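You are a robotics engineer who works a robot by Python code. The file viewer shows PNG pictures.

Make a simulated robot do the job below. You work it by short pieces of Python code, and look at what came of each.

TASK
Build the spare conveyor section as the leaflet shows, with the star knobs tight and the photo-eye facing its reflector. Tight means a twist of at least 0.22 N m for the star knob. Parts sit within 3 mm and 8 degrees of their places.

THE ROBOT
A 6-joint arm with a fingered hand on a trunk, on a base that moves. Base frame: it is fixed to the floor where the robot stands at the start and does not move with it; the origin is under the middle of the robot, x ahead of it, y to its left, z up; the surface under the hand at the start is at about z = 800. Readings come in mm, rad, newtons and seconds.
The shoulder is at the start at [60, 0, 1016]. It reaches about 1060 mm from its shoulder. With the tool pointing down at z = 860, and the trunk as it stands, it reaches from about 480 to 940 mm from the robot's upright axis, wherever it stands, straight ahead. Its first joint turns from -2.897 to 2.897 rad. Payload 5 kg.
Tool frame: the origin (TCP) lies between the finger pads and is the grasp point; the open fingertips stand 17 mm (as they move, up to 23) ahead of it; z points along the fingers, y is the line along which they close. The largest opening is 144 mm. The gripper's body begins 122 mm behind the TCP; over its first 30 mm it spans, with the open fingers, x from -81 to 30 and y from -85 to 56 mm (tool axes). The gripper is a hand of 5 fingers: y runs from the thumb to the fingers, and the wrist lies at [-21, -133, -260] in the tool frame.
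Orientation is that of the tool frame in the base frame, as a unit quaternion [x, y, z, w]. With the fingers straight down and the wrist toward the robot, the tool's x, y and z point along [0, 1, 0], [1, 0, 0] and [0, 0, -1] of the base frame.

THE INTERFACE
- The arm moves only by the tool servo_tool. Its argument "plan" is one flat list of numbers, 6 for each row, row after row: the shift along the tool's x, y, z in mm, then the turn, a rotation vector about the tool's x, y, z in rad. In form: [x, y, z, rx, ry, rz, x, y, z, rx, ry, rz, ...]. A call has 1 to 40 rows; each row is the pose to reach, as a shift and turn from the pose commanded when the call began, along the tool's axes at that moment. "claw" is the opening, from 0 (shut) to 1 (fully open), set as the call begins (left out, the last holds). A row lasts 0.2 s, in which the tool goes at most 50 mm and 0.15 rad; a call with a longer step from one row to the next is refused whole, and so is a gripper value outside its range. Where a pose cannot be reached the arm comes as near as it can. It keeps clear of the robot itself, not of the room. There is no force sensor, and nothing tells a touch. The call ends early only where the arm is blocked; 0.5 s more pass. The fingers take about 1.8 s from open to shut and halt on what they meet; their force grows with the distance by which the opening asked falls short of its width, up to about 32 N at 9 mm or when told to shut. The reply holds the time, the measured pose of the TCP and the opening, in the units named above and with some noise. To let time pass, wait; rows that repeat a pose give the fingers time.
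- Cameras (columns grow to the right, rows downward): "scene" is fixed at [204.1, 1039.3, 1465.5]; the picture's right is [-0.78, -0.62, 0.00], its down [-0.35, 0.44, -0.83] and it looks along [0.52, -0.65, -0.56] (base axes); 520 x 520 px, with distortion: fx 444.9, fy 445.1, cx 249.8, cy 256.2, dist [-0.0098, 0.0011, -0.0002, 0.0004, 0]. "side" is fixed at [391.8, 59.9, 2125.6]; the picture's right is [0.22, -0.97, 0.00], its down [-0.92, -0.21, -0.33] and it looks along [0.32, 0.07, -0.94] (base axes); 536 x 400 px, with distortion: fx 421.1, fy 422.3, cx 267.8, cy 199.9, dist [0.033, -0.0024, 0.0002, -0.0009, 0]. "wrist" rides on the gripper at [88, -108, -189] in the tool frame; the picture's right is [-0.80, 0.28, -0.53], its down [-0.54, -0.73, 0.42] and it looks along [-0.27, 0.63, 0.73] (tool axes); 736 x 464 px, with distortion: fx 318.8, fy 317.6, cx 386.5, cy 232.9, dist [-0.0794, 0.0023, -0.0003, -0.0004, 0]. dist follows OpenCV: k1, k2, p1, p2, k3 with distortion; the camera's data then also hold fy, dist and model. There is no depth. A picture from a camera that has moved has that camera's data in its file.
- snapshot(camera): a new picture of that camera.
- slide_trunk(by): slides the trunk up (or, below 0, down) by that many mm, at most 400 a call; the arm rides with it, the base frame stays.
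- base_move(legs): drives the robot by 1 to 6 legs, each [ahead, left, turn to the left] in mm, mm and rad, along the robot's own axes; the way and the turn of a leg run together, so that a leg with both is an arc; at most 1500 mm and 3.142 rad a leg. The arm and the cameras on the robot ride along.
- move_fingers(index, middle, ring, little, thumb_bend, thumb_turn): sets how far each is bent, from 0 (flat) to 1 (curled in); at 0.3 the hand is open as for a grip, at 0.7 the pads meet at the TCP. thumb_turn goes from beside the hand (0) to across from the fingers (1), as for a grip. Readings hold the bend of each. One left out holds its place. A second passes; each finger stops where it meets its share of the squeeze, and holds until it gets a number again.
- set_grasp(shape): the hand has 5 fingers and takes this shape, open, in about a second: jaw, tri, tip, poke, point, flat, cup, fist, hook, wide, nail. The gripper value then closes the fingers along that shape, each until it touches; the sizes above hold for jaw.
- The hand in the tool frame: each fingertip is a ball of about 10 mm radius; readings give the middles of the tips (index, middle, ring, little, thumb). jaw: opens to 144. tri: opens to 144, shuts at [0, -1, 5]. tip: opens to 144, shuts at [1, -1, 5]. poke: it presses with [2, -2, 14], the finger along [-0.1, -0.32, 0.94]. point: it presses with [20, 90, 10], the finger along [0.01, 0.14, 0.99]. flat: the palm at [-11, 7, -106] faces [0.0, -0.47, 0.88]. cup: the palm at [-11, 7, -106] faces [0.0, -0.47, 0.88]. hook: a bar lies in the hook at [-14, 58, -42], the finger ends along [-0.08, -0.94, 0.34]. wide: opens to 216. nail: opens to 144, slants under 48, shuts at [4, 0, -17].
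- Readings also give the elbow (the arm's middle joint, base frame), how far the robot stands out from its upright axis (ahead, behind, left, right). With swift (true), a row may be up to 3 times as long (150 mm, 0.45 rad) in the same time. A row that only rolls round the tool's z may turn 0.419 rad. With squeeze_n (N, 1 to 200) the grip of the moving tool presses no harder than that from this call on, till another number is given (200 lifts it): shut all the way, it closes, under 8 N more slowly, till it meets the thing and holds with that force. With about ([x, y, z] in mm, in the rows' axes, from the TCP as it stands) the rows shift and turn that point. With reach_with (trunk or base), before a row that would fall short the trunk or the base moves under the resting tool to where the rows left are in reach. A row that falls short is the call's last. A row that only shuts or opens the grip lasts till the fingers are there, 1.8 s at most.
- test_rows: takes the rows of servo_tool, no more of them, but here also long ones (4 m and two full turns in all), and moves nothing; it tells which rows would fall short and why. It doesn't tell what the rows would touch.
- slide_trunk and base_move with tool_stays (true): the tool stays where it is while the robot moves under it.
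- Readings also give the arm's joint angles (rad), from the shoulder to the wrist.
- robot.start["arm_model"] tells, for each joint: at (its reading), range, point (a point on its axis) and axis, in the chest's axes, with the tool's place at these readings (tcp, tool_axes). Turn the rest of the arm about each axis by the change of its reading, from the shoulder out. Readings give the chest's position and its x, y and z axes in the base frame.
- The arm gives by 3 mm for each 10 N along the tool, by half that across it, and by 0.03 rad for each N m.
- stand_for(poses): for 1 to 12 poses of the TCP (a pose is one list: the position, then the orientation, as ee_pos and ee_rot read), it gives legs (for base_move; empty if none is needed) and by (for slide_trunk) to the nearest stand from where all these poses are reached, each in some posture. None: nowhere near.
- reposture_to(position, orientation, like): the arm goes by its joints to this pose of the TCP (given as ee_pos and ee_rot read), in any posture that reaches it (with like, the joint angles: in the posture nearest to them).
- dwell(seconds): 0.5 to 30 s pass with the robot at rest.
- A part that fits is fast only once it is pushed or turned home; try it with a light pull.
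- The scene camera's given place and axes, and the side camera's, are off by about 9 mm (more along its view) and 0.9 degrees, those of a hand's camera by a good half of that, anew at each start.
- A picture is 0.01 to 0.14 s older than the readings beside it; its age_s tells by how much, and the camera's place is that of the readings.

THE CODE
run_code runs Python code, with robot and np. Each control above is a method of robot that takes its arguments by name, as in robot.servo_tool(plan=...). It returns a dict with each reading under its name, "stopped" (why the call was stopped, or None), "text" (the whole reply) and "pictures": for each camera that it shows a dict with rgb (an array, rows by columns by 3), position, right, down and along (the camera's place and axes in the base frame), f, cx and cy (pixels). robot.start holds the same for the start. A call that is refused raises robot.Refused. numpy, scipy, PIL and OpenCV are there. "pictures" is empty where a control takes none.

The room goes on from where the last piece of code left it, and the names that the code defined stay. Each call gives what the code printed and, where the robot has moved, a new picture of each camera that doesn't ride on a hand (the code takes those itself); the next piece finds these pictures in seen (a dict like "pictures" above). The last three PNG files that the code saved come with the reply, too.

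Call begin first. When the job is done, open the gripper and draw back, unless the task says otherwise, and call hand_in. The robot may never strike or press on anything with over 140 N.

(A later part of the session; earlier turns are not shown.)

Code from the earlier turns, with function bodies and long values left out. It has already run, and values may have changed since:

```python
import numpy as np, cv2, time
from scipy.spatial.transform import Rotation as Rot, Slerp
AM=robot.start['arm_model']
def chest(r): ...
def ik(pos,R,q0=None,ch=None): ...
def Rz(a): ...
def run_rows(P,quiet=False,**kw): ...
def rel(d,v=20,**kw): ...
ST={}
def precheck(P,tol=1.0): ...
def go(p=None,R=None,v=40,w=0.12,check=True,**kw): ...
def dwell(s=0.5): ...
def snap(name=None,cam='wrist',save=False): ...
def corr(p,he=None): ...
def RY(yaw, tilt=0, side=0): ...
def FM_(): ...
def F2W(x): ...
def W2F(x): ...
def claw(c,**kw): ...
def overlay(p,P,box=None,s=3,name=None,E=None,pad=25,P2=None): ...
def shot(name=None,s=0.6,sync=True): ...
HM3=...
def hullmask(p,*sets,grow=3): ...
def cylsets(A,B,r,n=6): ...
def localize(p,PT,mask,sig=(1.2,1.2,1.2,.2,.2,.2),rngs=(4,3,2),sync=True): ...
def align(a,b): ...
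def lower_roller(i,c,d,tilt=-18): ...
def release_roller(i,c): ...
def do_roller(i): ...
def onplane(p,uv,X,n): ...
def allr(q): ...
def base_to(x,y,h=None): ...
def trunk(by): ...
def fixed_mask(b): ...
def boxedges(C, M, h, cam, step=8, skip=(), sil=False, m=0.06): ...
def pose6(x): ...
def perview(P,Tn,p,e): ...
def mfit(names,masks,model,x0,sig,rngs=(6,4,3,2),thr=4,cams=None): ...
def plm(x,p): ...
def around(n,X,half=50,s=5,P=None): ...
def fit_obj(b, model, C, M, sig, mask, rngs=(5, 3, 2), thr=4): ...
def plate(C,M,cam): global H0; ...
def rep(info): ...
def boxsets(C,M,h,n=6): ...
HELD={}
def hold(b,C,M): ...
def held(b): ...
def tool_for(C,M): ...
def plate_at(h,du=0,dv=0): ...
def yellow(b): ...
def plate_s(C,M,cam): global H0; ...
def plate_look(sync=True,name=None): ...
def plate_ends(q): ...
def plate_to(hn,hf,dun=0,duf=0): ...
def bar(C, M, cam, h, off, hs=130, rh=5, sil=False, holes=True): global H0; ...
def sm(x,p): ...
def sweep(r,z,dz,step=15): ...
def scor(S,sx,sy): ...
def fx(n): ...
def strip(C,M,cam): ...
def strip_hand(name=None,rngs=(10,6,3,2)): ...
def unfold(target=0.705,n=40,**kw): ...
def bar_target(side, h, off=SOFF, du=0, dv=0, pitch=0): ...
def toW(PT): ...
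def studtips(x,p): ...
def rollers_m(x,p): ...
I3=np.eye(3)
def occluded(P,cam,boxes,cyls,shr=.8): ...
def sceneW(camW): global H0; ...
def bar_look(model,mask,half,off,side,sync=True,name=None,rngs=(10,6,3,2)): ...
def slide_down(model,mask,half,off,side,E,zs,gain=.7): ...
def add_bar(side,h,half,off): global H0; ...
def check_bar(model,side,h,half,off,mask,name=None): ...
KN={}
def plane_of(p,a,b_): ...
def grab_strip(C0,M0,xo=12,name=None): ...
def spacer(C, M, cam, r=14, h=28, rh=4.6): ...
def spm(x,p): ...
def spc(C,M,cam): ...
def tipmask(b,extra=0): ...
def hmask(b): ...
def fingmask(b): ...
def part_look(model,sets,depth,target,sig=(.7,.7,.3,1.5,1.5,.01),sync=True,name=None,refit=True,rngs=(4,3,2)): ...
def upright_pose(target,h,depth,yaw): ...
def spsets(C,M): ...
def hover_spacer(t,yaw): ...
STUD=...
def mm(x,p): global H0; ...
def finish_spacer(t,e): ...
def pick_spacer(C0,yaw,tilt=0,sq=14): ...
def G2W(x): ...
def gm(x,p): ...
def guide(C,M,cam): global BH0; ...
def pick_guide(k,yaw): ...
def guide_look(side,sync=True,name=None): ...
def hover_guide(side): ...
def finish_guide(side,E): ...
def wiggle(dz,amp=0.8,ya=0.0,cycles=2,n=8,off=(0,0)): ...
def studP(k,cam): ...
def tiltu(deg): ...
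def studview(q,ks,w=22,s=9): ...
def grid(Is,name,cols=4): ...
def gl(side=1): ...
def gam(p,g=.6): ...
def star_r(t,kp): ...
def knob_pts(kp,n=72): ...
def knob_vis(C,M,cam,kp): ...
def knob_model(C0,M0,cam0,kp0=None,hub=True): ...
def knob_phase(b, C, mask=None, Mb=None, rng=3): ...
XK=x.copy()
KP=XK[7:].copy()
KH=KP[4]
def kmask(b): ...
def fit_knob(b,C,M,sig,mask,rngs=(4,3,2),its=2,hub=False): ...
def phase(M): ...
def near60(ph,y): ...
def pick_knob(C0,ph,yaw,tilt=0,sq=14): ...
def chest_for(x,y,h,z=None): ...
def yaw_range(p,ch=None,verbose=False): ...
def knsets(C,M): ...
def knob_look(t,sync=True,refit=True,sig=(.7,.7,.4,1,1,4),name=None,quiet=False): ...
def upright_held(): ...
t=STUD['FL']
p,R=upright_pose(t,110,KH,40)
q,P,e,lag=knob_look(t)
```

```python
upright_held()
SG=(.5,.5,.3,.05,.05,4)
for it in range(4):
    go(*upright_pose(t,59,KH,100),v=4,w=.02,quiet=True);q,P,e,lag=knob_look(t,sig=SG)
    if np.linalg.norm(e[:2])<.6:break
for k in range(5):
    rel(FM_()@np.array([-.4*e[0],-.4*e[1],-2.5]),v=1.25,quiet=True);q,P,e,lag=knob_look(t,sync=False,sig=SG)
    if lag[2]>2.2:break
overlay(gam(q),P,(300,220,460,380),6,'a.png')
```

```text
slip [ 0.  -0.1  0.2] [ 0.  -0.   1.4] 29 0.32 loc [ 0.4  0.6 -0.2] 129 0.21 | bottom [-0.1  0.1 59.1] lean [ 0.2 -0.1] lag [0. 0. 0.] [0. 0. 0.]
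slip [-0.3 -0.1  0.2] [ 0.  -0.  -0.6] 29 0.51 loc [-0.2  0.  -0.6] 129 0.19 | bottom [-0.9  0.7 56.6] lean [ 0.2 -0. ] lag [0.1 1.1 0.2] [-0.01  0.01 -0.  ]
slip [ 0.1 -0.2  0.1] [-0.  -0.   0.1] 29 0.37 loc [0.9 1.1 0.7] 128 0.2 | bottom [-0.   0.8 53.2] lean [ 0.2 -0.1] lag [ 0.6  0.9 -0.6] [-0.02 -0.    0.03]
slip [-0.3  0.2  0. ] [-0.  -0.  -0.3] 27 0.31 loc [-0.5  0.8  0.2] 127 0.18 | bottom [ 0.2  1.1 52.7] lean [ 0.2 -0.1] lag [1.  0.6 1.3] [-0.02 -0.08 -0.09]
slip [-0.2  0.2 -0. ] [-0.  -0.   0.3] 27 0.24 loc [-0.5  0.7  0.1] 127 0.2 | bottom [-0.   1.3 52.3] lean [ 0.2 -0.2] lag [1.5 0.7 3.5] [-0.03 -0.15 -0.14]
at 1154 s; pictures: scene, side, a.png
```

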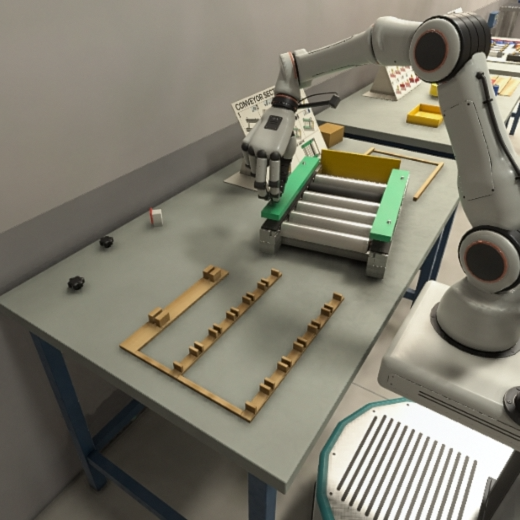

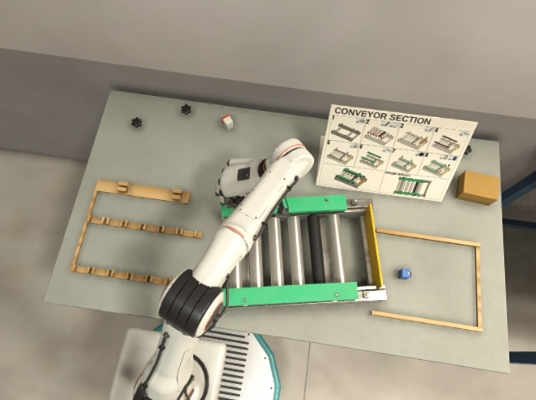

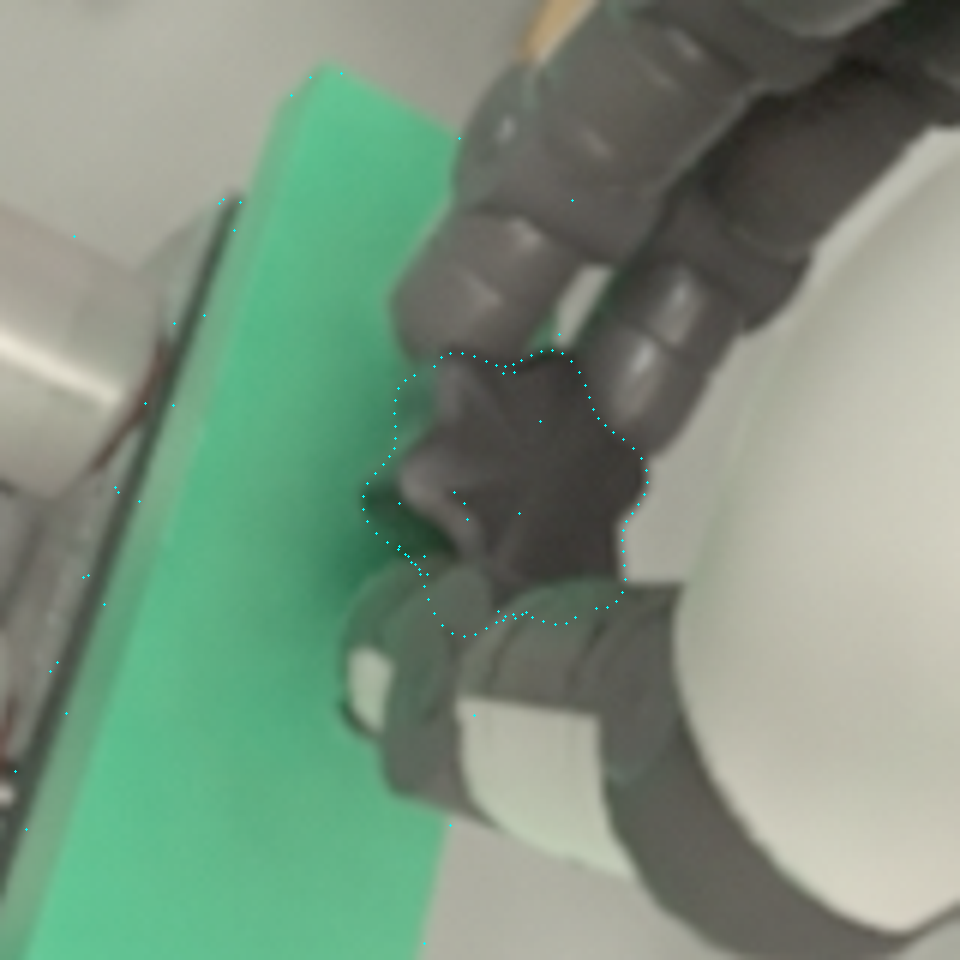

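```python
def yaw_of(R): return np.degrees(np.arctan2(R[1,1],R[0,1]))
def spin(deg,dz=0,w=5.0,S=None,dxy=(0,0),**kw):
    p0,R0=ST['p'].copy(),ST['R'].copy();S=p0+R0@HELD['c'] if S is None else S
    n=int(np.ceil(abs(deg)/w));P=[]
    for k in range(1,n+1):
        Z=Rz(deg*k/n);P.append((S+Z@(p0-S)+np.r_[dxy,dz]*k/n,Z@R0))
    precheck(P);return run_rows(P,quiet=True,**kw)
rel([lag[0]*.7,lag[1]*.5,1.3],v=2,quiet=True)
q,P,e,lag=knob_look(t,sync=False,sig=SG)
for k in range(6):
    spin(-50,-0.2);print(round(yaw_of(ST['R'])),end=' ');q,P,e,lag=knob_look(t,sync=False,sig=SG)
    if np.linalg.norm(e[:2])>2.5 or np.linalg.norm(lag[:2])>3.5:break
overlay(gam(q),P,(200,120,560,464),3,'b.png')
```

```text
slip [ 0.1 -0.   0.1] [-0.  -0.   0.6] 26 0.34 loc [-0.5  0.8  0.1] 126 0.2 | bottom [-0.1  1.4 52.1] lean [ 0.3 -0.1] lag [0.6 0.4 2.1] [ 0.04 -0.02 -0.11]
50 slip [ 0.   0.4 -0. ] [-0.  -0.   1.8] 24 0.19 loc [ 0.7  0.1 -0.2] 71 0.17 | bottom [ 0.2  1.3 52.6] lean [-0.2 -0.3] lag [ 0.2 -0.   2.7] [-0.29 -0.17  0.09]
0 slip [ 0.3 -0.1 -0.1] [-0.   0.  -0.2] 25 0.29 loc [ 0.4 -0.4  0.8] 110 0.38 | bottom [ 0.4  0.9 52.2] lean [-0.5 -0.1] lag [ 0.1 -0.5  2.5] [-0.39 -0.01 -0.01]
-50 slip [ 0.1 -0.2 -0. ] [-0.   0.   0.3] 25 0.22 loc [ 0.3 -1.5  1.2] 95 0.22 | bottom [ 0.5  1.1 52.2] lean [-0.7 -0.3] lag [ 0.2 -0.7  2.6] [-0.34 -0.38 -0.01]
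-100 slip [-0.1 -0.8  0. ] [-0.   0.   1.2] 25 0.32 loc [-0.3 -2.5  0.7] 217 0.39 | bottom [-0.3  1.8 52.4] lean [-0.5 -0.3] lag [ 0.6 -0.5  3. ] [-0.22 -0.48 -0.11]
-150 slip [-0.4  0.1 -0.1] [-0.   0.   0.3] 26 0.21 loc [-1.  -1.2  0.6] 317 0.32 | bottom [-0.4  0.8 52.3] lean [-0.6 -0.3] lag [ 0.  -1.   3.1] [-0.38 -0.63 -0.18]
160 slip [-0.5  0.1 -0.2] [-0.   0.   2.5] 25 0.17 loc [-1.2 -0.6  1. ] 244 0.27 | bottom [-1.1  1.1 52.5] lean [-0.3 -0. ] lag [ 0.1 -0.8  3.3] [-0.41 -0.33  0.1 ]
at 1172 s; pictures: scene, side, b.png
```

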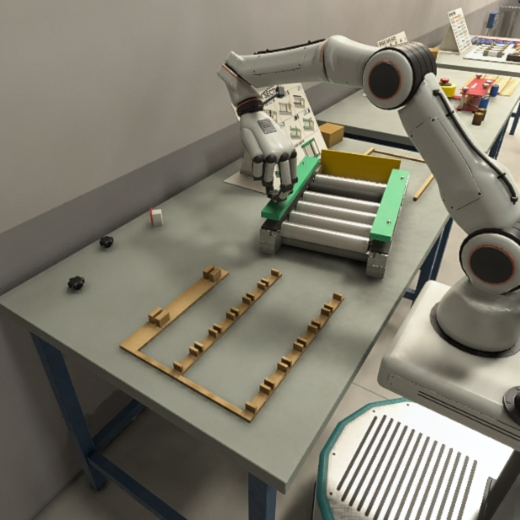

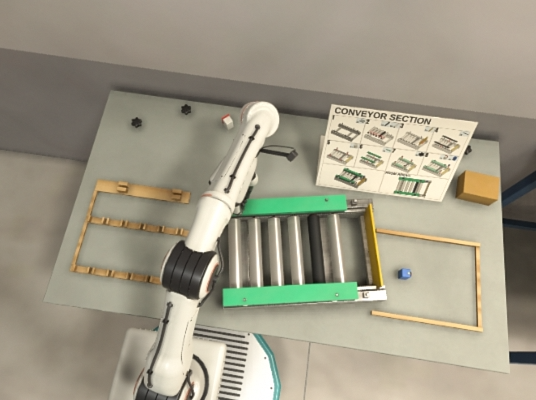

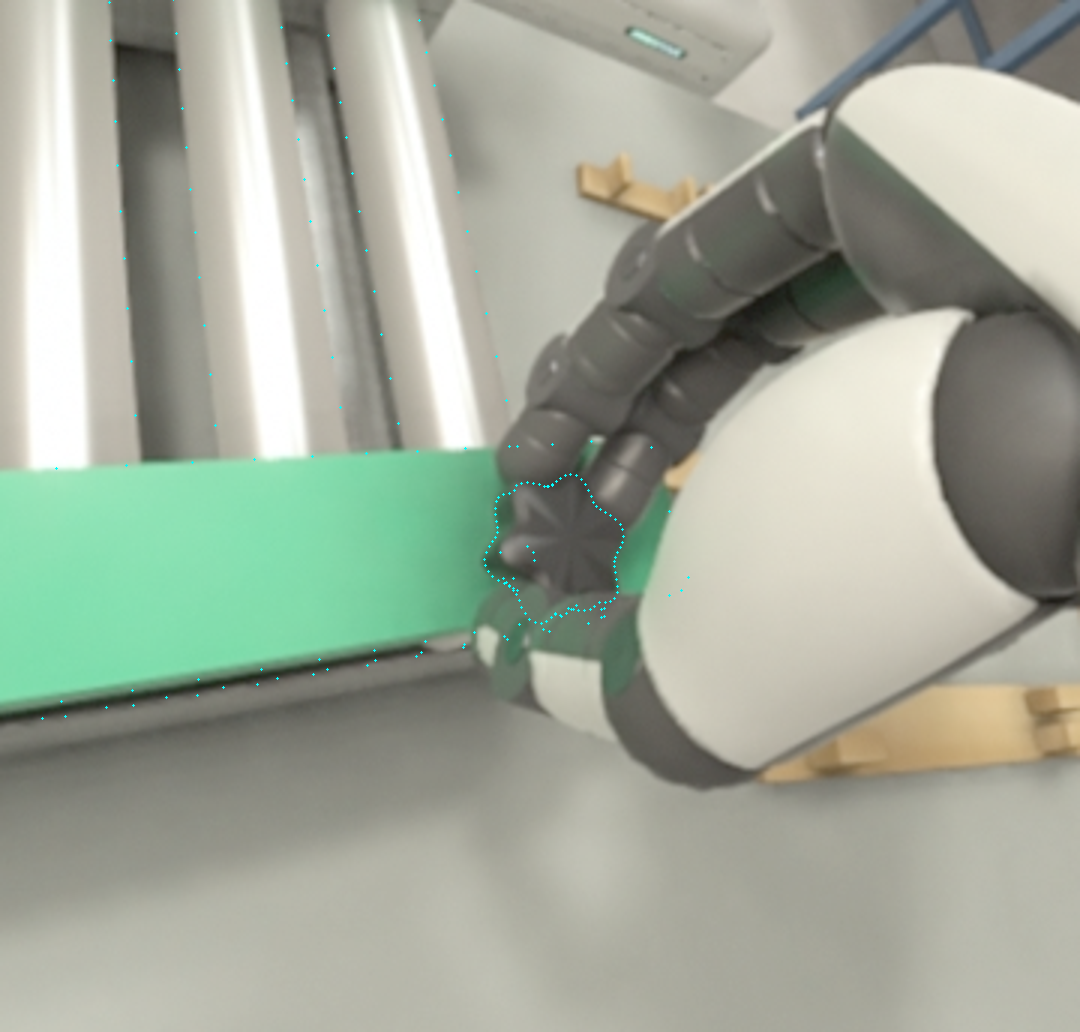

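```python
for dz in(3,1.5,1.5):
    rel([0,0,dz],v=1.5,quiet=True);q,P,e,lag=knob_look(t,sync=False,sig=SG)
    if lag[2]<-1.5:break
```

```text
slip [ 0.3 -0.2  0.1] [ 0.  -0.  -0.9] 26 0.21 loc [-1.3 -0.6  1.2] 244 0.27 | bottom [-0.7  0.9 53.1] lean [-0.3  0. ] lag [-0.  -0.8  1. ] [-0.42 -0.27  0.12]
slip [ 0.2 -0.1 -0. ] [-0.   0.   0.1] 27 0.2 loc [-0.9 -1.1  0.6] 245 0.27 | bottom [-0.6  0.9 53.2] lean [-0.4 -0. ] lag [-0.1 -0.8 -0.4] [-0.48 -0.36  0.1 ]
slip [ 0.2  0.2 -0. ] [-0.  -0.  -0.2] 25 0.25 loc [-0.9 -0.9  1. ] 243 0.35 | bottom [-0.5  0.8 53.8] lean [-0.3 -0. ] lag [ 0.1 -0.8 -1.3] [-0.43 -0.33  0.11]
at 1176 s; pictures: scene, side
```

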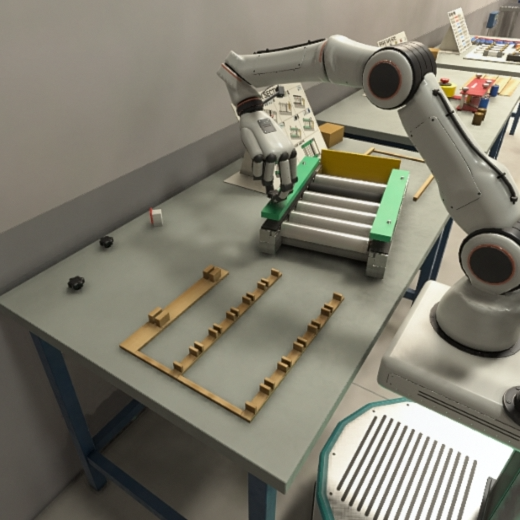

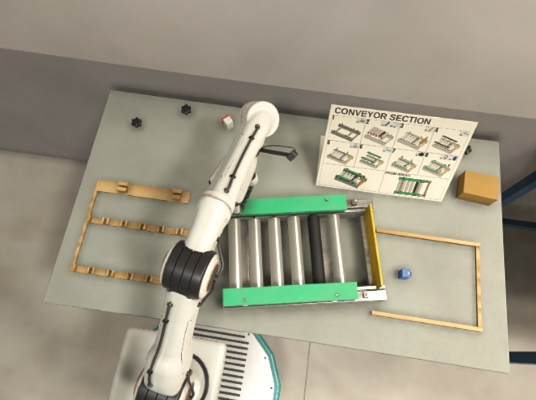

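```python
rel([0,0,1.5],v=1.5,quiet=True);q,P,e,lag=knob_look(t,sync=False,sig=SG)
rel([0,0,-3.5],v=1.5,quiet=True);q,P,e,lag=knob_look(t,sync=False,sig=SG)
```

```text
slip [-0.  -0.6  0.1] [-0.   0.   0.9] 25 0.14 loc [-0.8  0.3  1.2] 247 0.24 | bottom [-0.2  1.1 53.7] lean [-0.4  0.2] lag [-0.  -0.9 -2.9] [-0.53 -0.16  0.07]
slip [-0.2  0.3 -0.1] [-0.   0.  -0.4] 26 0.18 loc [-0.8  0.7  0.6] 242 0.28 | bottom [-0.4  1.1 53.5] lean [-0.3 -0. ] lag [ 0.  -1.   0.3] [-0.42 -0.34  0.04]
at 1178 s; pictures: scene, side
```

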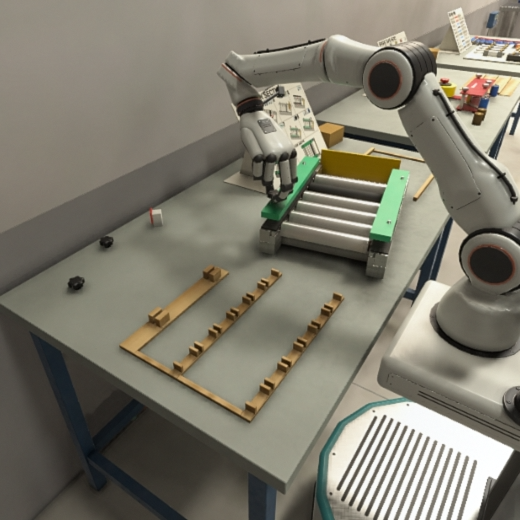

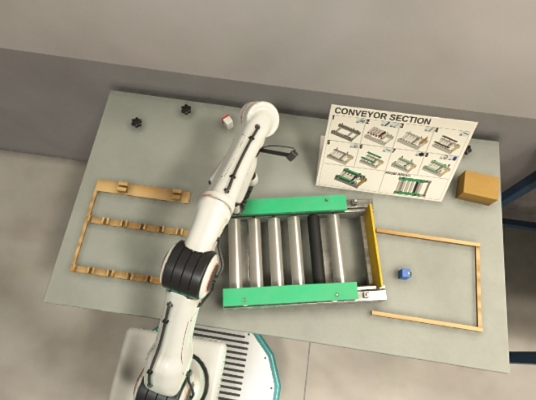

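```python
KS={}
def free_look(t,h,ph,sync=True,search=False,name=None):
    # knob on its stud, hand open
    b=shot(name,sync=False);C0=F2W(np.r_[t,h+KH]);M0=Rz(ph)
    q,i2=localize(b,sceneW(b['position']),HM3|kmask(b)|hullmask(b,*knsets(C0,M0)),sync=sync)
    if search: ph=near60(knob_phase(q,C0,kmask(q))[0],ph);M0=Rz(ph)
    C,M,i=fit_knob(q,C0,M0,[.8,.8,2,.2,.2,6],kmask(q))
    e=W2F(C)-np.r_[t,KH];print('free knob',e.round(1),'phase',round(phase(M),1),i['n'],i['med'],'loc',i2['x'][:3].round(1),i2['n'],i2['med'])
    return q,i['P'],e,phase(M)
ph=phase(held(q)[1]);print(ph)
claw(0.36);dwell(.5)
q,P,e,ph=free_look(t,53,ph);ims=[overlay(gam(q),P,None,6)]
for k in range(3):
    spin(100,0,w=7);q,P,e,ph=free_look(t,53,ph);ims.append(overlay(gam(q),P,None,6))
grid(ims,'a.png');print(yaw_of(ST['R']))
```

```text
-130.4490651818641
free knob [-0.   1.  54.4] phase -130.2 83 0.19 loc [-1.1  0.4  1.1] 247 0.29
free knob [-0.4  1.6 53.2] phase -129.9 84 0.33 loc [ 0.3 -0.2 -0.7] 215 0.46
free knob [-0.6  0.1 53.5] phase -130.8 79 0.17 loc [ 0.3 -1.2  0.9] 110 0.4
free knob [ 0.1  0.  53.1] phase -130.6 74 0.13 loc [ 0.  -0.8 -0.2] 126 0.2
100.22062467431113
at 1194 s; pictures: scene, side
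```

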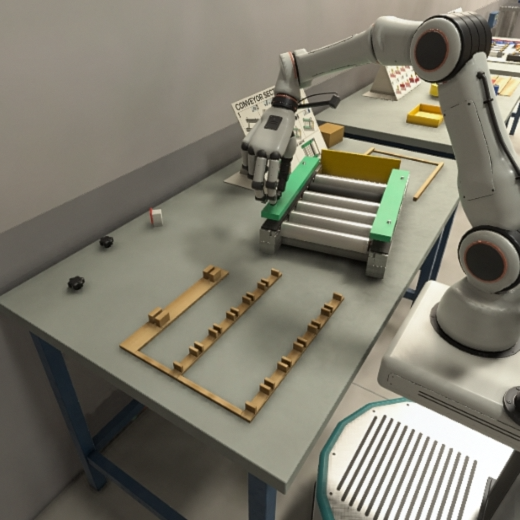

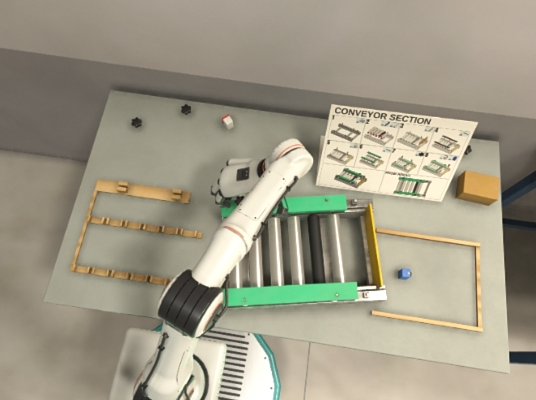

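```python
CNT=[0]
def nm():
    CNT[0]+=1;return 'v%03d.png'%CNT[0]
GC=np.array([0.0,-0.8,0.5])
def regrip(t,h,ph,yaw,sq=14):
    R=RY(yaw);C=F2W(np.r_[t,h+KH])
    go(C-R@GC,R,v=3,w=.1,quiet=True);q,P,e,ph=free_look(t,h,ph)
    if np.linalg.norm(q['tp']-(C-R@GC))>.9: go(C-R@GC,R,v=3,w=.1,quiet=True)
    claw(0,squeeze_n=sq);r=dwell(.5);print('grip',r['width'],np.array(r['fingertips'])[[0,1,4],1])
    b=shot(sync=False);q,i2=localize(b,sceneW(b['position']),HM3|kmask(b)|hullmask(b,*knsets(C,I3)),sync=False)
    hold(q,C,Rz(ph));HELD['c']=.5*(HELD['c']+(C-ST['p'])@ST['R'])
    return ph
def stroke(t,total,step=50,pitch=1.25,stop=7):
    done=0;out=None
    while done<total-1:
        d=min(step,total-done);M0=HELD['M'].copy()
        spin(-d,-pitch*d/360,S=F2W(np.r_[t,0]));done+=d
        b=shot(sync=False);C,M=held(b)
        ph=near60(knob_phase(b,C,kmask(b))[0],phase(M)+20);HELD['M']=b['tR'].T@Rz(ph)
        print(round(yaw_of(ST['R'])),'search %.0f'%(ph-phase(M)),end=' ');q,P,e,lag=knob_look(t,sync=False,sig=SG)
        sl=np.degrees(Rot.from_matrix(M0.T@HELD['M']).as_rotvec())[2]
        if abs(sl)>stop or np.linalg.norm(lag[:2])>3.5 or abs(lag[2])>4: print('SLIP/LAG',sl);return q,P,e,sl,True
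    return q,P,e,sl,False
ph=regrip(t,53.1,ph,104)
q,P,e,sl,st=stroke(t,310)
overlay(gam(q),P,(300,220,460,380),5,nm())
```

```text
free knob [-0.1  0.4 52.7] phase -130.5 80 0.18 loc [ 0.5  0.2 -0.7] 132 0.2
grip 19.9 [ 17.9  19.8 -24.7]
54 search -1 slip [-0.2  0.3 -0. ] [-0.  -0.   3.2] 23 0.17 loc [ 1.3  0.1 -0.2] 73 0.18 | bottom [ 0.1 -0.2 53.3] lean [0.  0.1] lag [-0.6 -0.3  0.3] [-0.1  -0.35 -0.1 ]
4 search 7 slip [ 0.6 -0.2  0.1] [-0.  0. -7.] 22 0.23 loc [ 0.2 -1.2 -0.2] 120 0.27 | bottom [-0.9  0.1 53.4] lean [ 0.1 -0. ] lag [-0.3  0.5  0.7] [-0.02 -0.35 -0.  ]
-46 search -5 slip [-0.1 -0.6  0.1] [0. 0. 7.] 25 0.19 loc [ 0.8 -0.3  0.6] 91 0.22 | bottom [-0.6  1.  52.6] lean [0. 0.] lag [0.8 0.3 0.3] [ 0.04 -0.26  0.2 ]
-96 search 49 slip [0.  0.1 0.1] [-0.  -0.   9.9] 28 0.45 loc [ 0.7 -1.6  1.4] 200 0.44 | bottom [ 0.7  1.6 53.1] lean [-0.  0.] lag [ 1.3 -0.5  1. ] [-0.14 -0.47  0.36]
SLIP/LAG 58.61356426101863
at 1212 s; pictures: scene, side, v001.png
```

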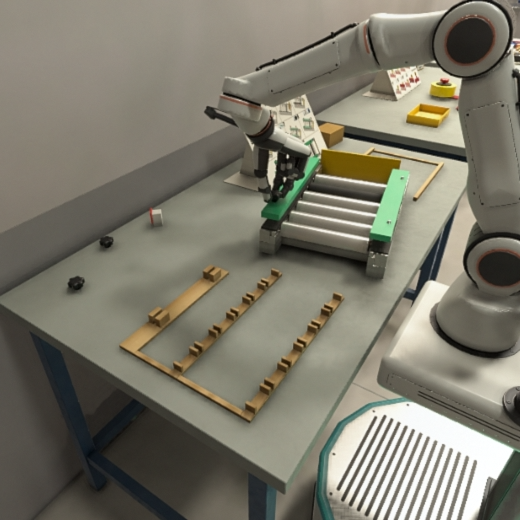

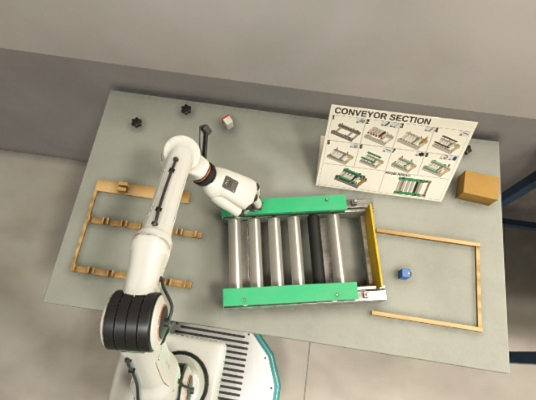

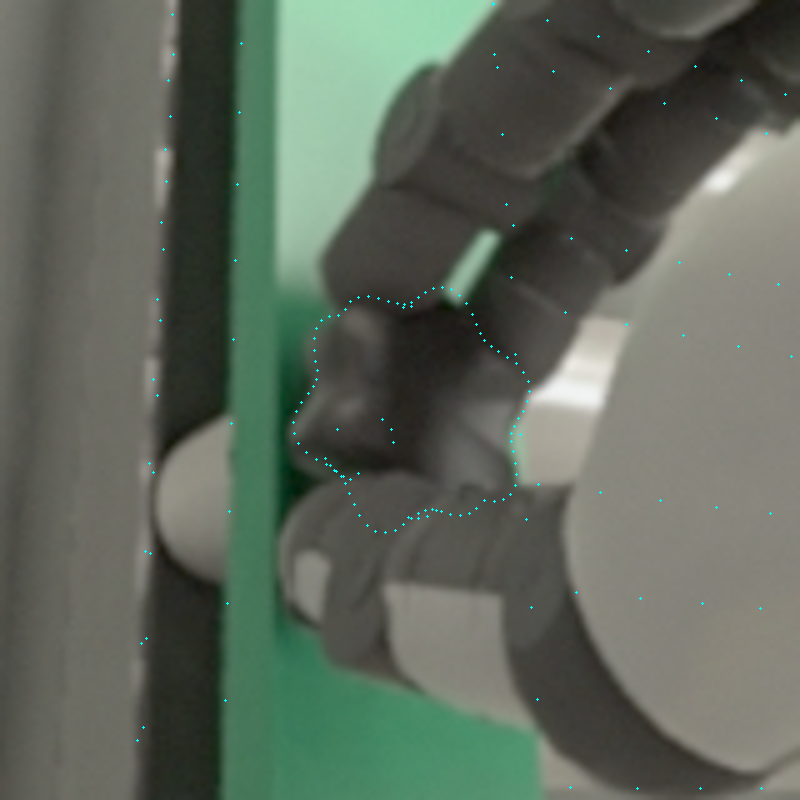

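```python
print(ST['r']['fingertips'],ST['r']['width'])
claw(0.36);dwell(.5)
q,P,e,ph2=free_look(t,53,-330.5,search=True);ims=[overlay(gam(q),P,None,6)]
spin(100,0,w=7,S=F2W(np.r_[t,0]));q,P,e,ph2=free_look(t,53,ph2);ims.append(overlay(gam(q),P,None,6))
s=snap(cam='scene');ims.append(around(gam(fx('scene')|{'rgb':s['rgb']}) if isinstance(fx('scene'),dict) else s,F2W(np.r_[t,55]),25,10))
grid(ims,nm())
```

```text
[[13.4, 17.1, 4.9], [-11.7, 19.0, 5.5], [-34.6, -6.0, -93.3], [-53.0, -8.3, -100.0], [0.3, -25.9, 4.3]] 19.5
free knob [-0.7  1.9 53. ] phase 34.1 83 0.23 loc [-0.3 -1.4  1. ] 203 0.41
free knob [-0.3  0.4 52.6] phase 34.4 81 0.17 loc [ 0.7 -0.7  0.5] 122 0.33
at 1219 s; pictures: scene, side, v002.png
```

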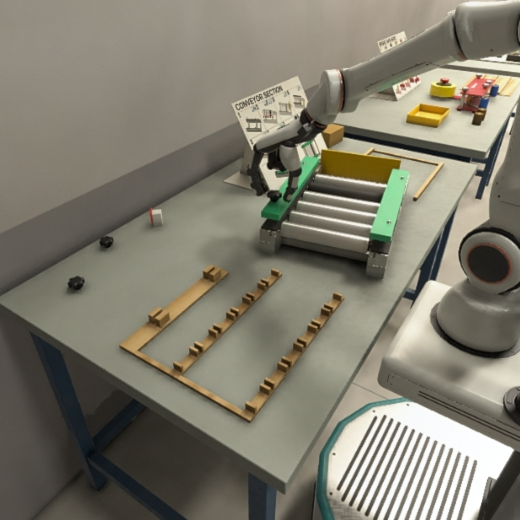

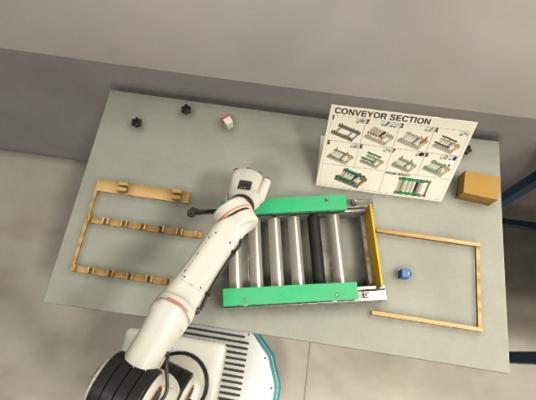

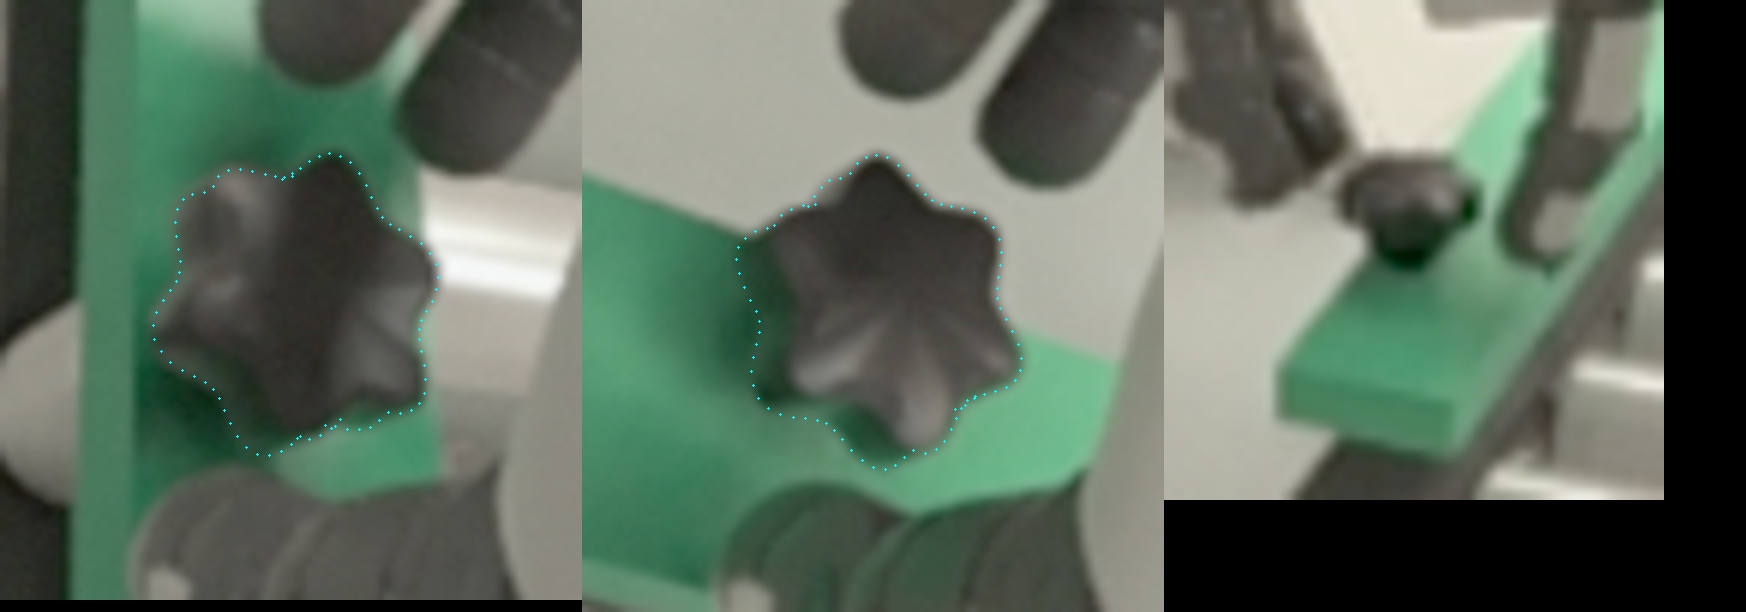

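```python
def stroke(t,total,step=50,pitch=1.25,stop=9):
    done=0;M0=HELD['M'].copy();S=F2W(np.r_[t,0])
    while done<total-1:
        d=min(step,total-done)
        spin(-d,-pitch*d/360,S=S);done+=d
        q,P,e,lag=knob_look(t,sync=False,sig=(.5,.5,.3,.05,.05,8),quiet=True)
        sl=np.degrees(Rot.from_matrix(M0.T@HELD['M']).as_rotvec())[2];lr=np.degrees(Rot.from_matrix(q['tR']@ST['R'].T).as_rotvec())
        f=np.array(ST['r']['fingertips'])
        print('  yaw',round(yaw_of(ST['R'])),'slip %.0f'%sl,'bottom',e.round(1),'lag',lag.round(1),'yawlag %.2f'%lr[2],'tips',f[[0,1,4],:2].ravel())
        if abs(sl)>stop or lr[2]>.7 or np.linalg.norm(lag[:2])>3.5 or abs(lag[2])>4: print('SLIP/LAG');return q,P,done,True
    return q,P,done,False
def cycle(t,h,ph,ymax,ymin,sq=14,step=50):
    # hand open around the knob; returns h, ph, deficit
    S=F2W(np.r_[t,0]);y0=near60(ph,ymax-26)
    y0=min(y0,ymax);cur=YAW[0];spin(y0-cur,0,w=7,S=S);YAW[0]=y0
    q,P,e,ph=free_look(t,h,ph)
    ph=regrip(t,h,ph,y0,sq)
    q,P,done,st=stroke(t,y0-ymin,step);YAW[0]=y0-done
    claw(0.36);dwell(.5)
    q,P,e,ph2=free_look(t,h-1.25*done/360,ph-done,search=True)
    dfc=(ph2-(ph-done)+10)%60-10;print('turned',done,'deficit %.0f'%dfc)
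    return h-1.25*(done-max(0,dfc))/360,ph2,dfc,st,overlay(gam(q),P,None,5)
YAW=[yaw_of(ST['R'])];h=52.4;ph=ph2;ims=[]
for k in range(2):
    h,ph,dfc,st,I=cycle(t,h,ph,106,-205);ims.append(I)
    if st or abs(dfc)>9:break
grid(ims,nm())
```

```text
free knob [ 0.   0.5 52. ] phase 34.7 81 0.21 loc [-0.9 -0.2 -1.4] 108 0.23
free knob [ 0.   0.3 52.1] phase 34.7 82 0.16 loc [-0.6  0.5 -0.4] 117 0.21
grip 22.4 [ 18.1  21.3 -26. ]
  yaw 44 slip 3 bottom [ 0.1  0.1 52.3] lag [-0.4 -0.4  0. ] yawlag -0.10 tips [ 12.3  19.6 -13.4  20.5  -0.1 -23.8]
  yaw -6 slip 3 bottom [-1.  -0.2 53.6] lag [-1.   0.3  1.6] yawlag -0.67 tips [ 12.3  19.3 -13.3  21.    1.1 -23.7]
  yaw -56 slip 6 bottom [-1.5  1.7 53.2] lag [0.6 0.9 1.5] yawlag 0.02 tips [ 12.2  18.1 -13.7  19.8  -0.4 -25.4]
  yaw -106 slip 11 bottom [-0.9  2.4 52.4] lag [0.4 0.2 1. ] yawlag 0.20 tips [ 13.1  17.3 -13.8  19.3  -0.6 -26. ]
SLIP/LAG
free knob [-0.9  1.6 51.6] phase -154.4 82 0.33 loc [ 0.3 -0.7  1.1] 232 0.43
turned 200 deficit 11
at 1242 s; pictures: scene, side, v003.png
```

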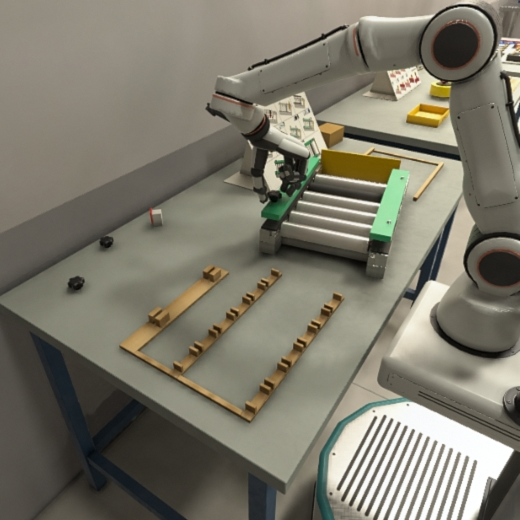

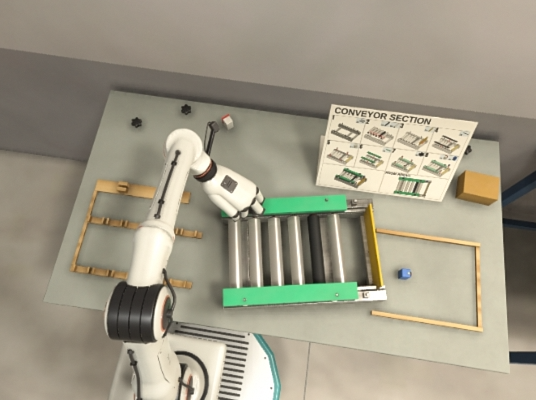

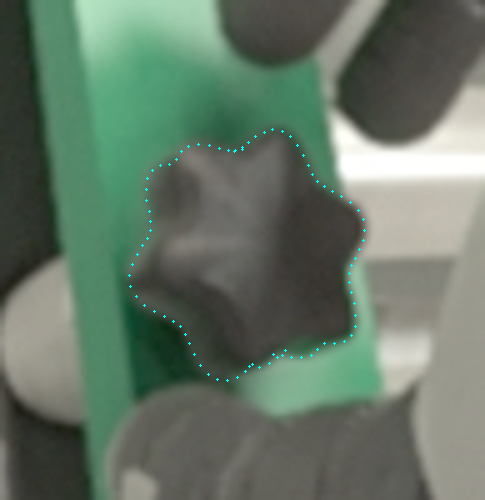

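```python
def stroke(t,total,step=40,pitch=1.25,stop=11):
    done=0;S=F2W(np.r_[t,0]);tot=0
    while done<total-1:
        d=min(step,total-done);M0=HELD['M'].copy()
        spin(-d,-pitch*d/360,S=S);done+=d
        q,P,e,lag=knob_look(t,sync=False,sig=(.5,.5,.3,.05,.05,10),quiet=True)
        sl=np.degrees(Rot.from_matrix(M0.T@HELD['M']).as_rotvec())[2];lr=np.degrees(Rot.from_matrix(q['tR']@ST['R'].T).as_rotvec());tot+=sl
        f=np.array(ST['r']['fingertips'])
        print('  yaw',round(yaw_of(ST['R'])),'slip %.0f tot %.0f'%(sl,tot),'bottom',e.round(1),'lag',lag.round(1),'yawlag %.2f'%lr[2],'tips',f[[0,1,4],:2].ravel())
        if abs(sl)>stop or lr[2]>.8 or np.linalg.norm(lag[:2])>3.5 or abs(lag[2])>4: print('SLIP/LAG');return q,P,done,True
    return q,P,done,False
ims=[]
for k in range(2):
    h,ph,dfc,st,I=cycle(t,h,ph,106,-205,step=40);ims.append(I);print('h',h)
    if st or abs(dfc)>25:break
grid(ims,nm())
```

```text
free knob [-0.   0.2 51.7] phase -154.9 83 0.16 loc [-0.2 -0.7 -0.5] 91 0.21
free knob [ 0.3 -0.  52. ] phase -154.9 81 0.17 loc [ 0.9 -0.  -0.3] 94 0.2
grip 28.2 [ 19.9  22.1 -25.9]
  yaw 46 slip 4 tot 4 bottom [-0.   0.  51.4] lag [ 0.2 -0.2 -0.3] yawlag -0.06 tips [ 12.4  19.4 -12.4  21.3  -0.3 -24.6]
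  yaw 6 slip -1 tot 3 bottom [-0.6  0.4 51.9] lag [-0.   0.   0.4] yawlag 0.04 tips [ 12.5  18.7 -12.4  21.3  -0.3 -24.6]
  yaw -34 slip 0 tot 3 bottom [-1.2  1.  52.2] lag [0.1 0.5 1. ] yawlag 0.10 tips [ 12.5  18.7 -12.4  21.3   0.9 -24.4]
  yaw -74 slip 4 tot 7 bottom [-1.2  2.2 52.8] lag [1.1 0.9 1.7] yawlag 0.49 tips [ 12.3  17.5 -12.4  21.3   0.7 -24.8]
  yaw -114 slip 0 tot 8 bottom [-1.6  2.8 52.3] lag [0.8 1.5 1.3] yawlag 0.53 tips [ 12.3  17.5 -12.7  19.9  -0.5 -26.8]
  yaw -154 slip 3 tot 10 bottom [ 0.1  2.4 51.8] lag [ 0.8 -0.4  0.8] yawlag -0.02 tips [ 11.2  16.9 -12.7  19.9  -1.1 -26.2]
  yaw 166 slip 0 tot 11 bottom [ 0.4  1.7 52.5] lag [-0.   0.3  1.6] yawlag 0.30 tips [ 11.2  16.9 -12.7  19.9  -1.9 -25.5]
  yaw 155 slip -1 tot 10 bottom [ 0.5  1.1 52. ] lag [-0.2  0.3  1.1] yawlag -0.01 tips [ 11.2  16.9 -12.7  19.9  -1.9 -25.5]
free knob [-0.   1.  51.6] phase -75.8 82 0.18 loc [-0.5 -0.4  0.4] 236 0.26
turned 290.6242967457521 deficit 10
h 50.76810321440117
free knob [-0.3 -1.5 49.5] phase -75.8 81 0.17 loc [-0.8  0.7 -0.5] 124 0.15
free knob [ 0.1  0.2 50.9] phase -75.6 81 0.15 loc [-0.2  0.7 -0.2] 137 0.2
grip 23.8 [ 18.8  21.3 -25.8]
  yaw 64 slip 6 tot 6 bottom [ 0.3  0.2 49.9] lag [ 0.4  0.2 -0.9] yawlag -0.52 tips [ 13.3  17.9 -11.3  21.   -0.6 -25. ]
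  yaw 24 slip -2 tot 4 bottom [-0.3  0.4 50.3] lag [ 0.4  0.3 -0.6] yawlag -0.21 tips [ 13.6  18.2 -11.3  21.    0.8 -24.7]
  yaw -16 slip -0 tot 4 bottom [-1.2  0.9 51.3] lag [0.6 0.8 0.7] yawlag -0.15 tips [ 13.3  17.1 -11.3  21.    0.8 -24.7]
  yaw -56 slip 4 tot 8 bottom [-0.5  1.3 50.1] lag [ 1.4  0.1 -0.4] yawlag 0.01 tips [ 12.9  17.2 -12.3  20.7   0.2 -24.8]
  yaw -96 slip 1 tot 9 bottom [-0.7  2.7 51.4] lag [ 1.7 -0.1  1. ] yawlag -0.01 tips [ 12.9  17.2 -12.   20.3   0.2 -24.8]
  yaw -136 slip 1 tot 10 bottom [-0.6  2.1 50.5] lag [ 0.7 -0.7  0.2] yawlag -0.03 tips [ 12.4  15.9 -12.   20.3   0.3 -26. ]
  yaw -176 slip -0 tot 9 bottom [ 0.5  1.8 50.6] lag [-0.2 -1.2  0.4] yawlag 0.06 tips [ 12.   17.  -12.4  20.5  -1.1 -25.1]
  yaw 155 slip 1 tot 11 bottom [ 0.3  1.3 50.8] lag [-0.4 -0.3  0.6] yawlag -0.13 tips [ 12.   17.  -12.2  21.   -1.1 -25.1]
free knob [ 0.2  1.  50.7] phase -14.5 82 0.18 loc [-0.9 -0.1  0.1] 234 0.25
turned 309.17876297837006 deficit 10
h 49.73033622382638
at 1314 s; pictures: scene, side, v004.png
```

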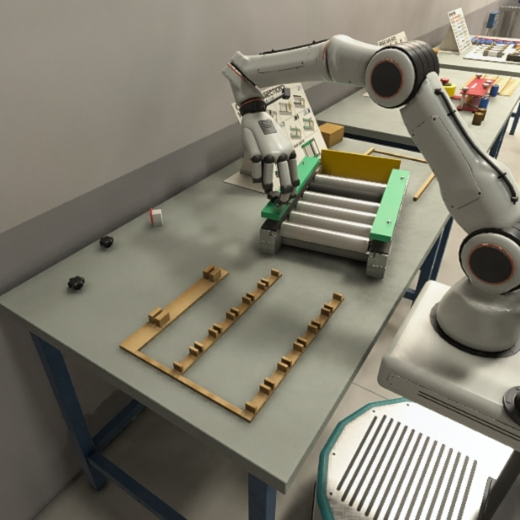

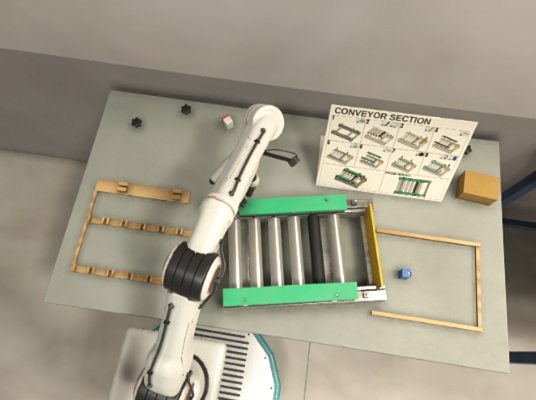

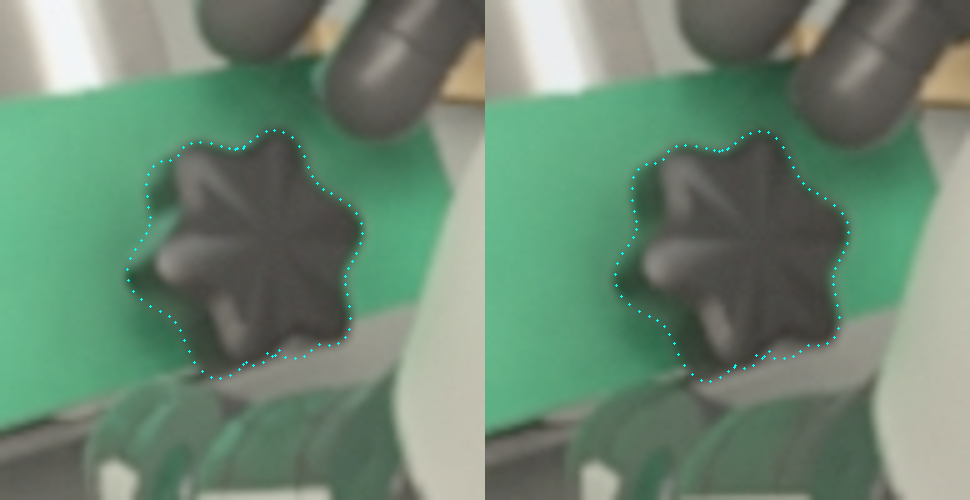

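```python
ims=[]
for k in range(3):
    h,ph,dfc,st,I=cycle(t,max(h,48.8),ph,106,-205,step=30);ims.append(I);print('h',h)
    if st or abs(dfc)>25:break
grid(ims,nm())
```

```text
free knob [-0.1  0.3 49.6] phase -14.7 80 0.13 loc [ 0.1  0.5 -0.5] 139 0.19
free knob [-0.2  0.3 49.3] phase -14.5 81 0.18 loc [0.2 0.1 0.5] 138 0.18
grip 24.6 [ 19.4  21.7 -24.8]
  yaw 75 slip 5 tot 5 bottom [ 0.6  0.1 49.7] lag [ 0.1 -0.3  0.2] yawlag -0.20 tips [ 12.9  19.4 -11.9  21.3   0.6 -23.5]
  yaw 45 slip -0 tot 4 bottom [ 0.2  0.2 49.2] lag [ 0.  -0.3 -0.2] yawlag -0.34 tips [ 12.   19.1 -11.9  21.3   0.6 -23.5]
  yaw 15 slip -1 tot 4 bottom [-0.5  0.3 49.9] lag [-0.3  0.3  0.7] yawlag -0.16 tips [ 12.   19.1 -11.9  21.3   0.2 -24.5]
  yaw -15 slip 0 tot 4 bottom [-1.1  1.  50. ] lag [0.6 0.4 1.1] yawlag -0.18 tips [ 13.3  18.3 -11.9  21.3   1.7 -25.3]
  yaw -45 slip 3 tot 6 bottom [-1.1  1.  49.6] lag [0.3 0.2 0.9] yawlag 0.13 tips [ 13.9  19.4 -11.9  21.3   0.2 -25.2]
  yaw -75 slip 3 tot 9 bottom [-1.3  2.1 50.8] lag [0.7 0.7 2.1] yawlag 0.32 tips [ 12.7  17.4 -11.9  21.3   0.2 -25.2]
  yaw -105 slip 2 tot 11 bottom [-1.   2.5 49.9] lag [0.6 0.4 1.3] yawlag 0.12 tips [ 12.7  17.4 -12.3  19.9   0.2 -25.2]
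  yaw -135 slip -1 tot 10 bottom [ 0.3  1.8 50. ] lag [ 0.2 -0.4  1.4] yawlag 0.26 tips [ 12.3  17.  -12.3  19.9  -0.5 -25.2]
  yaw -165 slip 9 tot 19 bottom [ 0.9  1.9 50.7] lag [ 0.5 -1.6  2. ] yawlag 0.47 tips [ 11.6  15.8 -12.7  20.7   0.2 -23.9]
  yaw 165 slip 3 tot 21 bottom [ 0.5  1.8 50.6] lag [-0.3 -1.3  2. ] yawlag 0.50 tips [ 11.6  15.8 -12.7  20.7   0.2 -23.9]
  yaw 155 slip 1 tot 23 bottom [ 0.8  1.6 50.3] lag [-0.6 -1.3  1.7] yawlag 0.66 tips [ 11.6  15.8 -13.6  21.9   0.2 -23.9]
free knob [ 0.5  1.1 50. ] phase 59.3 83 0.19 loc [ 0.4 -0.5  1.5] 235 0.23
turned 310.48151310960355 deficit 24
h 48.73653379583505
free knob [-0.1  0.2 48.8] phase 59.1 80 0.16 loc [ 0.9 -0.6  0.7] 76 0.17
free knob [ 0.1  0.4 48.7] phase 59.3 82 0.17 loc [ 0.3 -0.6 -0. ] 77 0.18
grip 19.6 [ 17.9  20.6 -24.9]
  yaw 30 slip 0 tot 0 bottom [-2.8 -1.3 48.3] lag [-2.   2.6 -0.5] yawlag 0.45 tips [ 12.9  14.7 -11.9  23.2  -1.2 -22.7]
  yaw 0 slip -6 tot -6 bottom [-3.5  0.4 49. ] lag [-0.5  4.3  0.3] yawlag 0.60 tips [ 12.7  13.6 -12.8  23.2   0.2 -22. ]
SLIP/LAG
free knob [-0.5  0.3 49.3] phase 27.4 75 0.19 loc [ 0.3 -1.1  1.4] 104 0.35
turned 60 deficit 28
h 48.68948519125247
at 1376 s; pictures: scene, side, v005.png
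```

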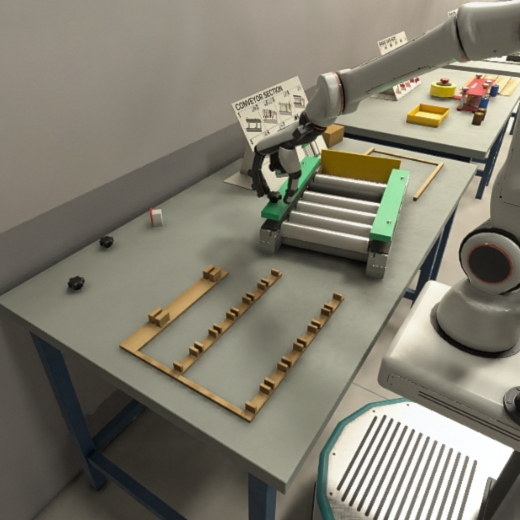

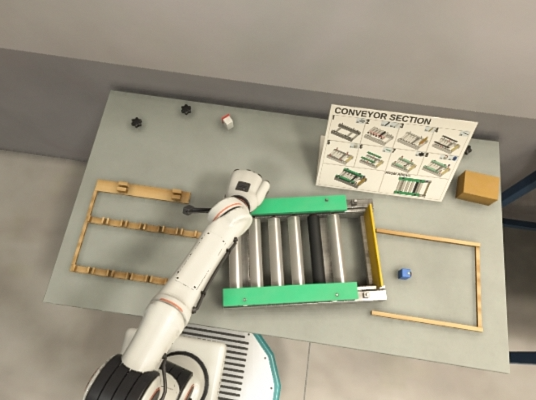

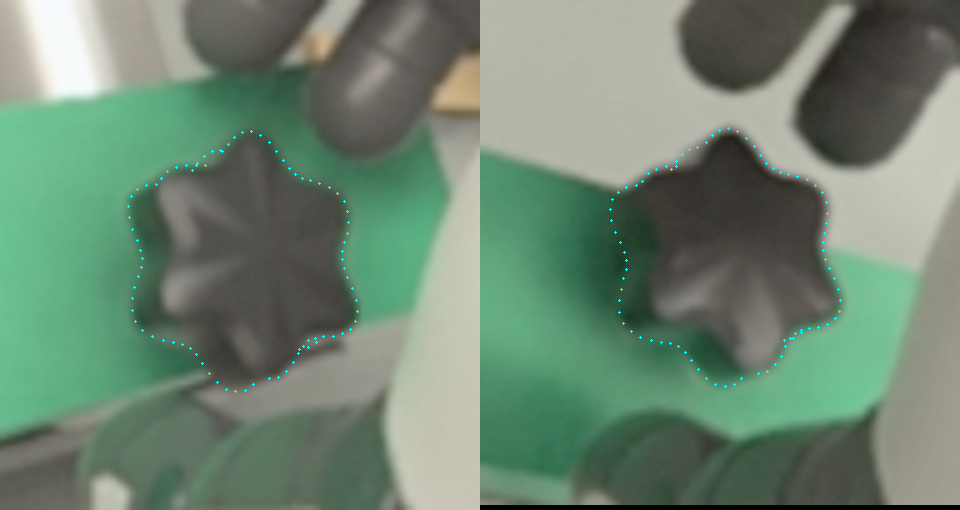

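```python
def pose_vis(t,h,n=3):
    L=[];C0=F2W(np.r_[t,h+KH])
    for k in range(n):
        b=corr(snap());q,i2=localize(b,sceneW(b['position']),HM3|kmask(b)|hullmask(b,*knsets(C0,I3)),sync=False)
        L.append(np.r_[q['tp']-ST['p'],np.degrees(Rot.from_matrix(q['tR']@ST['R'].T).as_rotvec())])
    return np.median(L,0)
def tighten(t,h,ph,yaw,sq,steps,lim=1.0):
    S=F2W(np.r_[t,0]);y0=near60(ph-30,yaw);spin(y0-YAW[0],0,w=7,S=S);YAW[0]=y0
    q,P,e,ph=free_look(t,h,ph);ph=regrip(t,h,ph,y0,sq);a0=pose_vis(t,h);print('  start',a0.round(2));done=0
    for d in steps:
        spin(-d,0,w=2,S=S);dwell(.5);done+=d;YAW[0]-=d;a=pose_vis(t,h);f=np.array(ST['r']['fingertips'])
        print('  turned',done,'lag',a.round(2),'tips',f[[0,1,4],:2].ravel())
        if a[5]-a0[5]>lim or np.linalg.norm(a[:2])>4.5:break
    claw(0.36);dwell(.8);a1=pose_vis(t,h);print('  free',a1.round(2),'=> torque %.2f Nm'%(np.radians(a[5]-a1[5])/.03))
    q,P,e,ph2=free_look(t,h,ph-done/2,search=True);ph2=near60(ph2,ph-done/2);print('  knob turned %.1f'%(ph-ph2))
    return ph2
ph=tighten(t,48.8,ph,0,28,[6,6,6,6])
```

```text
free knob [-0.5  0.4 49.4] phase 27.4 77 0.21 loc [ 0.8 -0.1  0.4] 94 0.24
free knob [-0.7  0.4 49.5] phase 27.3 77 0.18 loc [ 0.9 -1.   0.6] 89 0.36
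grip 25.5 [ 20.8  23.9 -21.2]
  start [-0.59  0.34 -0.13  0.05  0.03  0.09]
  turned 6 lag [-0.63  0.96  0.36  0.45 -0.13  0.44] tips [ 13.2  20.8 -12.4  24.1  -2.1 -21.1]
  turned 12 lag [ 0.14  1.61 -0.66  0.36 -0.2   0.88] tips [ 13.2  20.8 -12.2  24.1  -3.4 -22.4]
  turned 18 lag [-0.54  0.99  0.98  0.44 -0.05  1.11] tips [ 13.2  20.8 -14.5  23.   -2.1 -21.5]
  free [-0.99  0.22  1.18  0.4   0.07  0.26] => torque 0.50 Nm
free knob [-0.4  0.6 49.6] phase 20.3 75 0.14 loc [ 0.8 -0.7  0.7] 93 0.3
  knob turned 7.0
at 1390 s; pictures: scene, side
```

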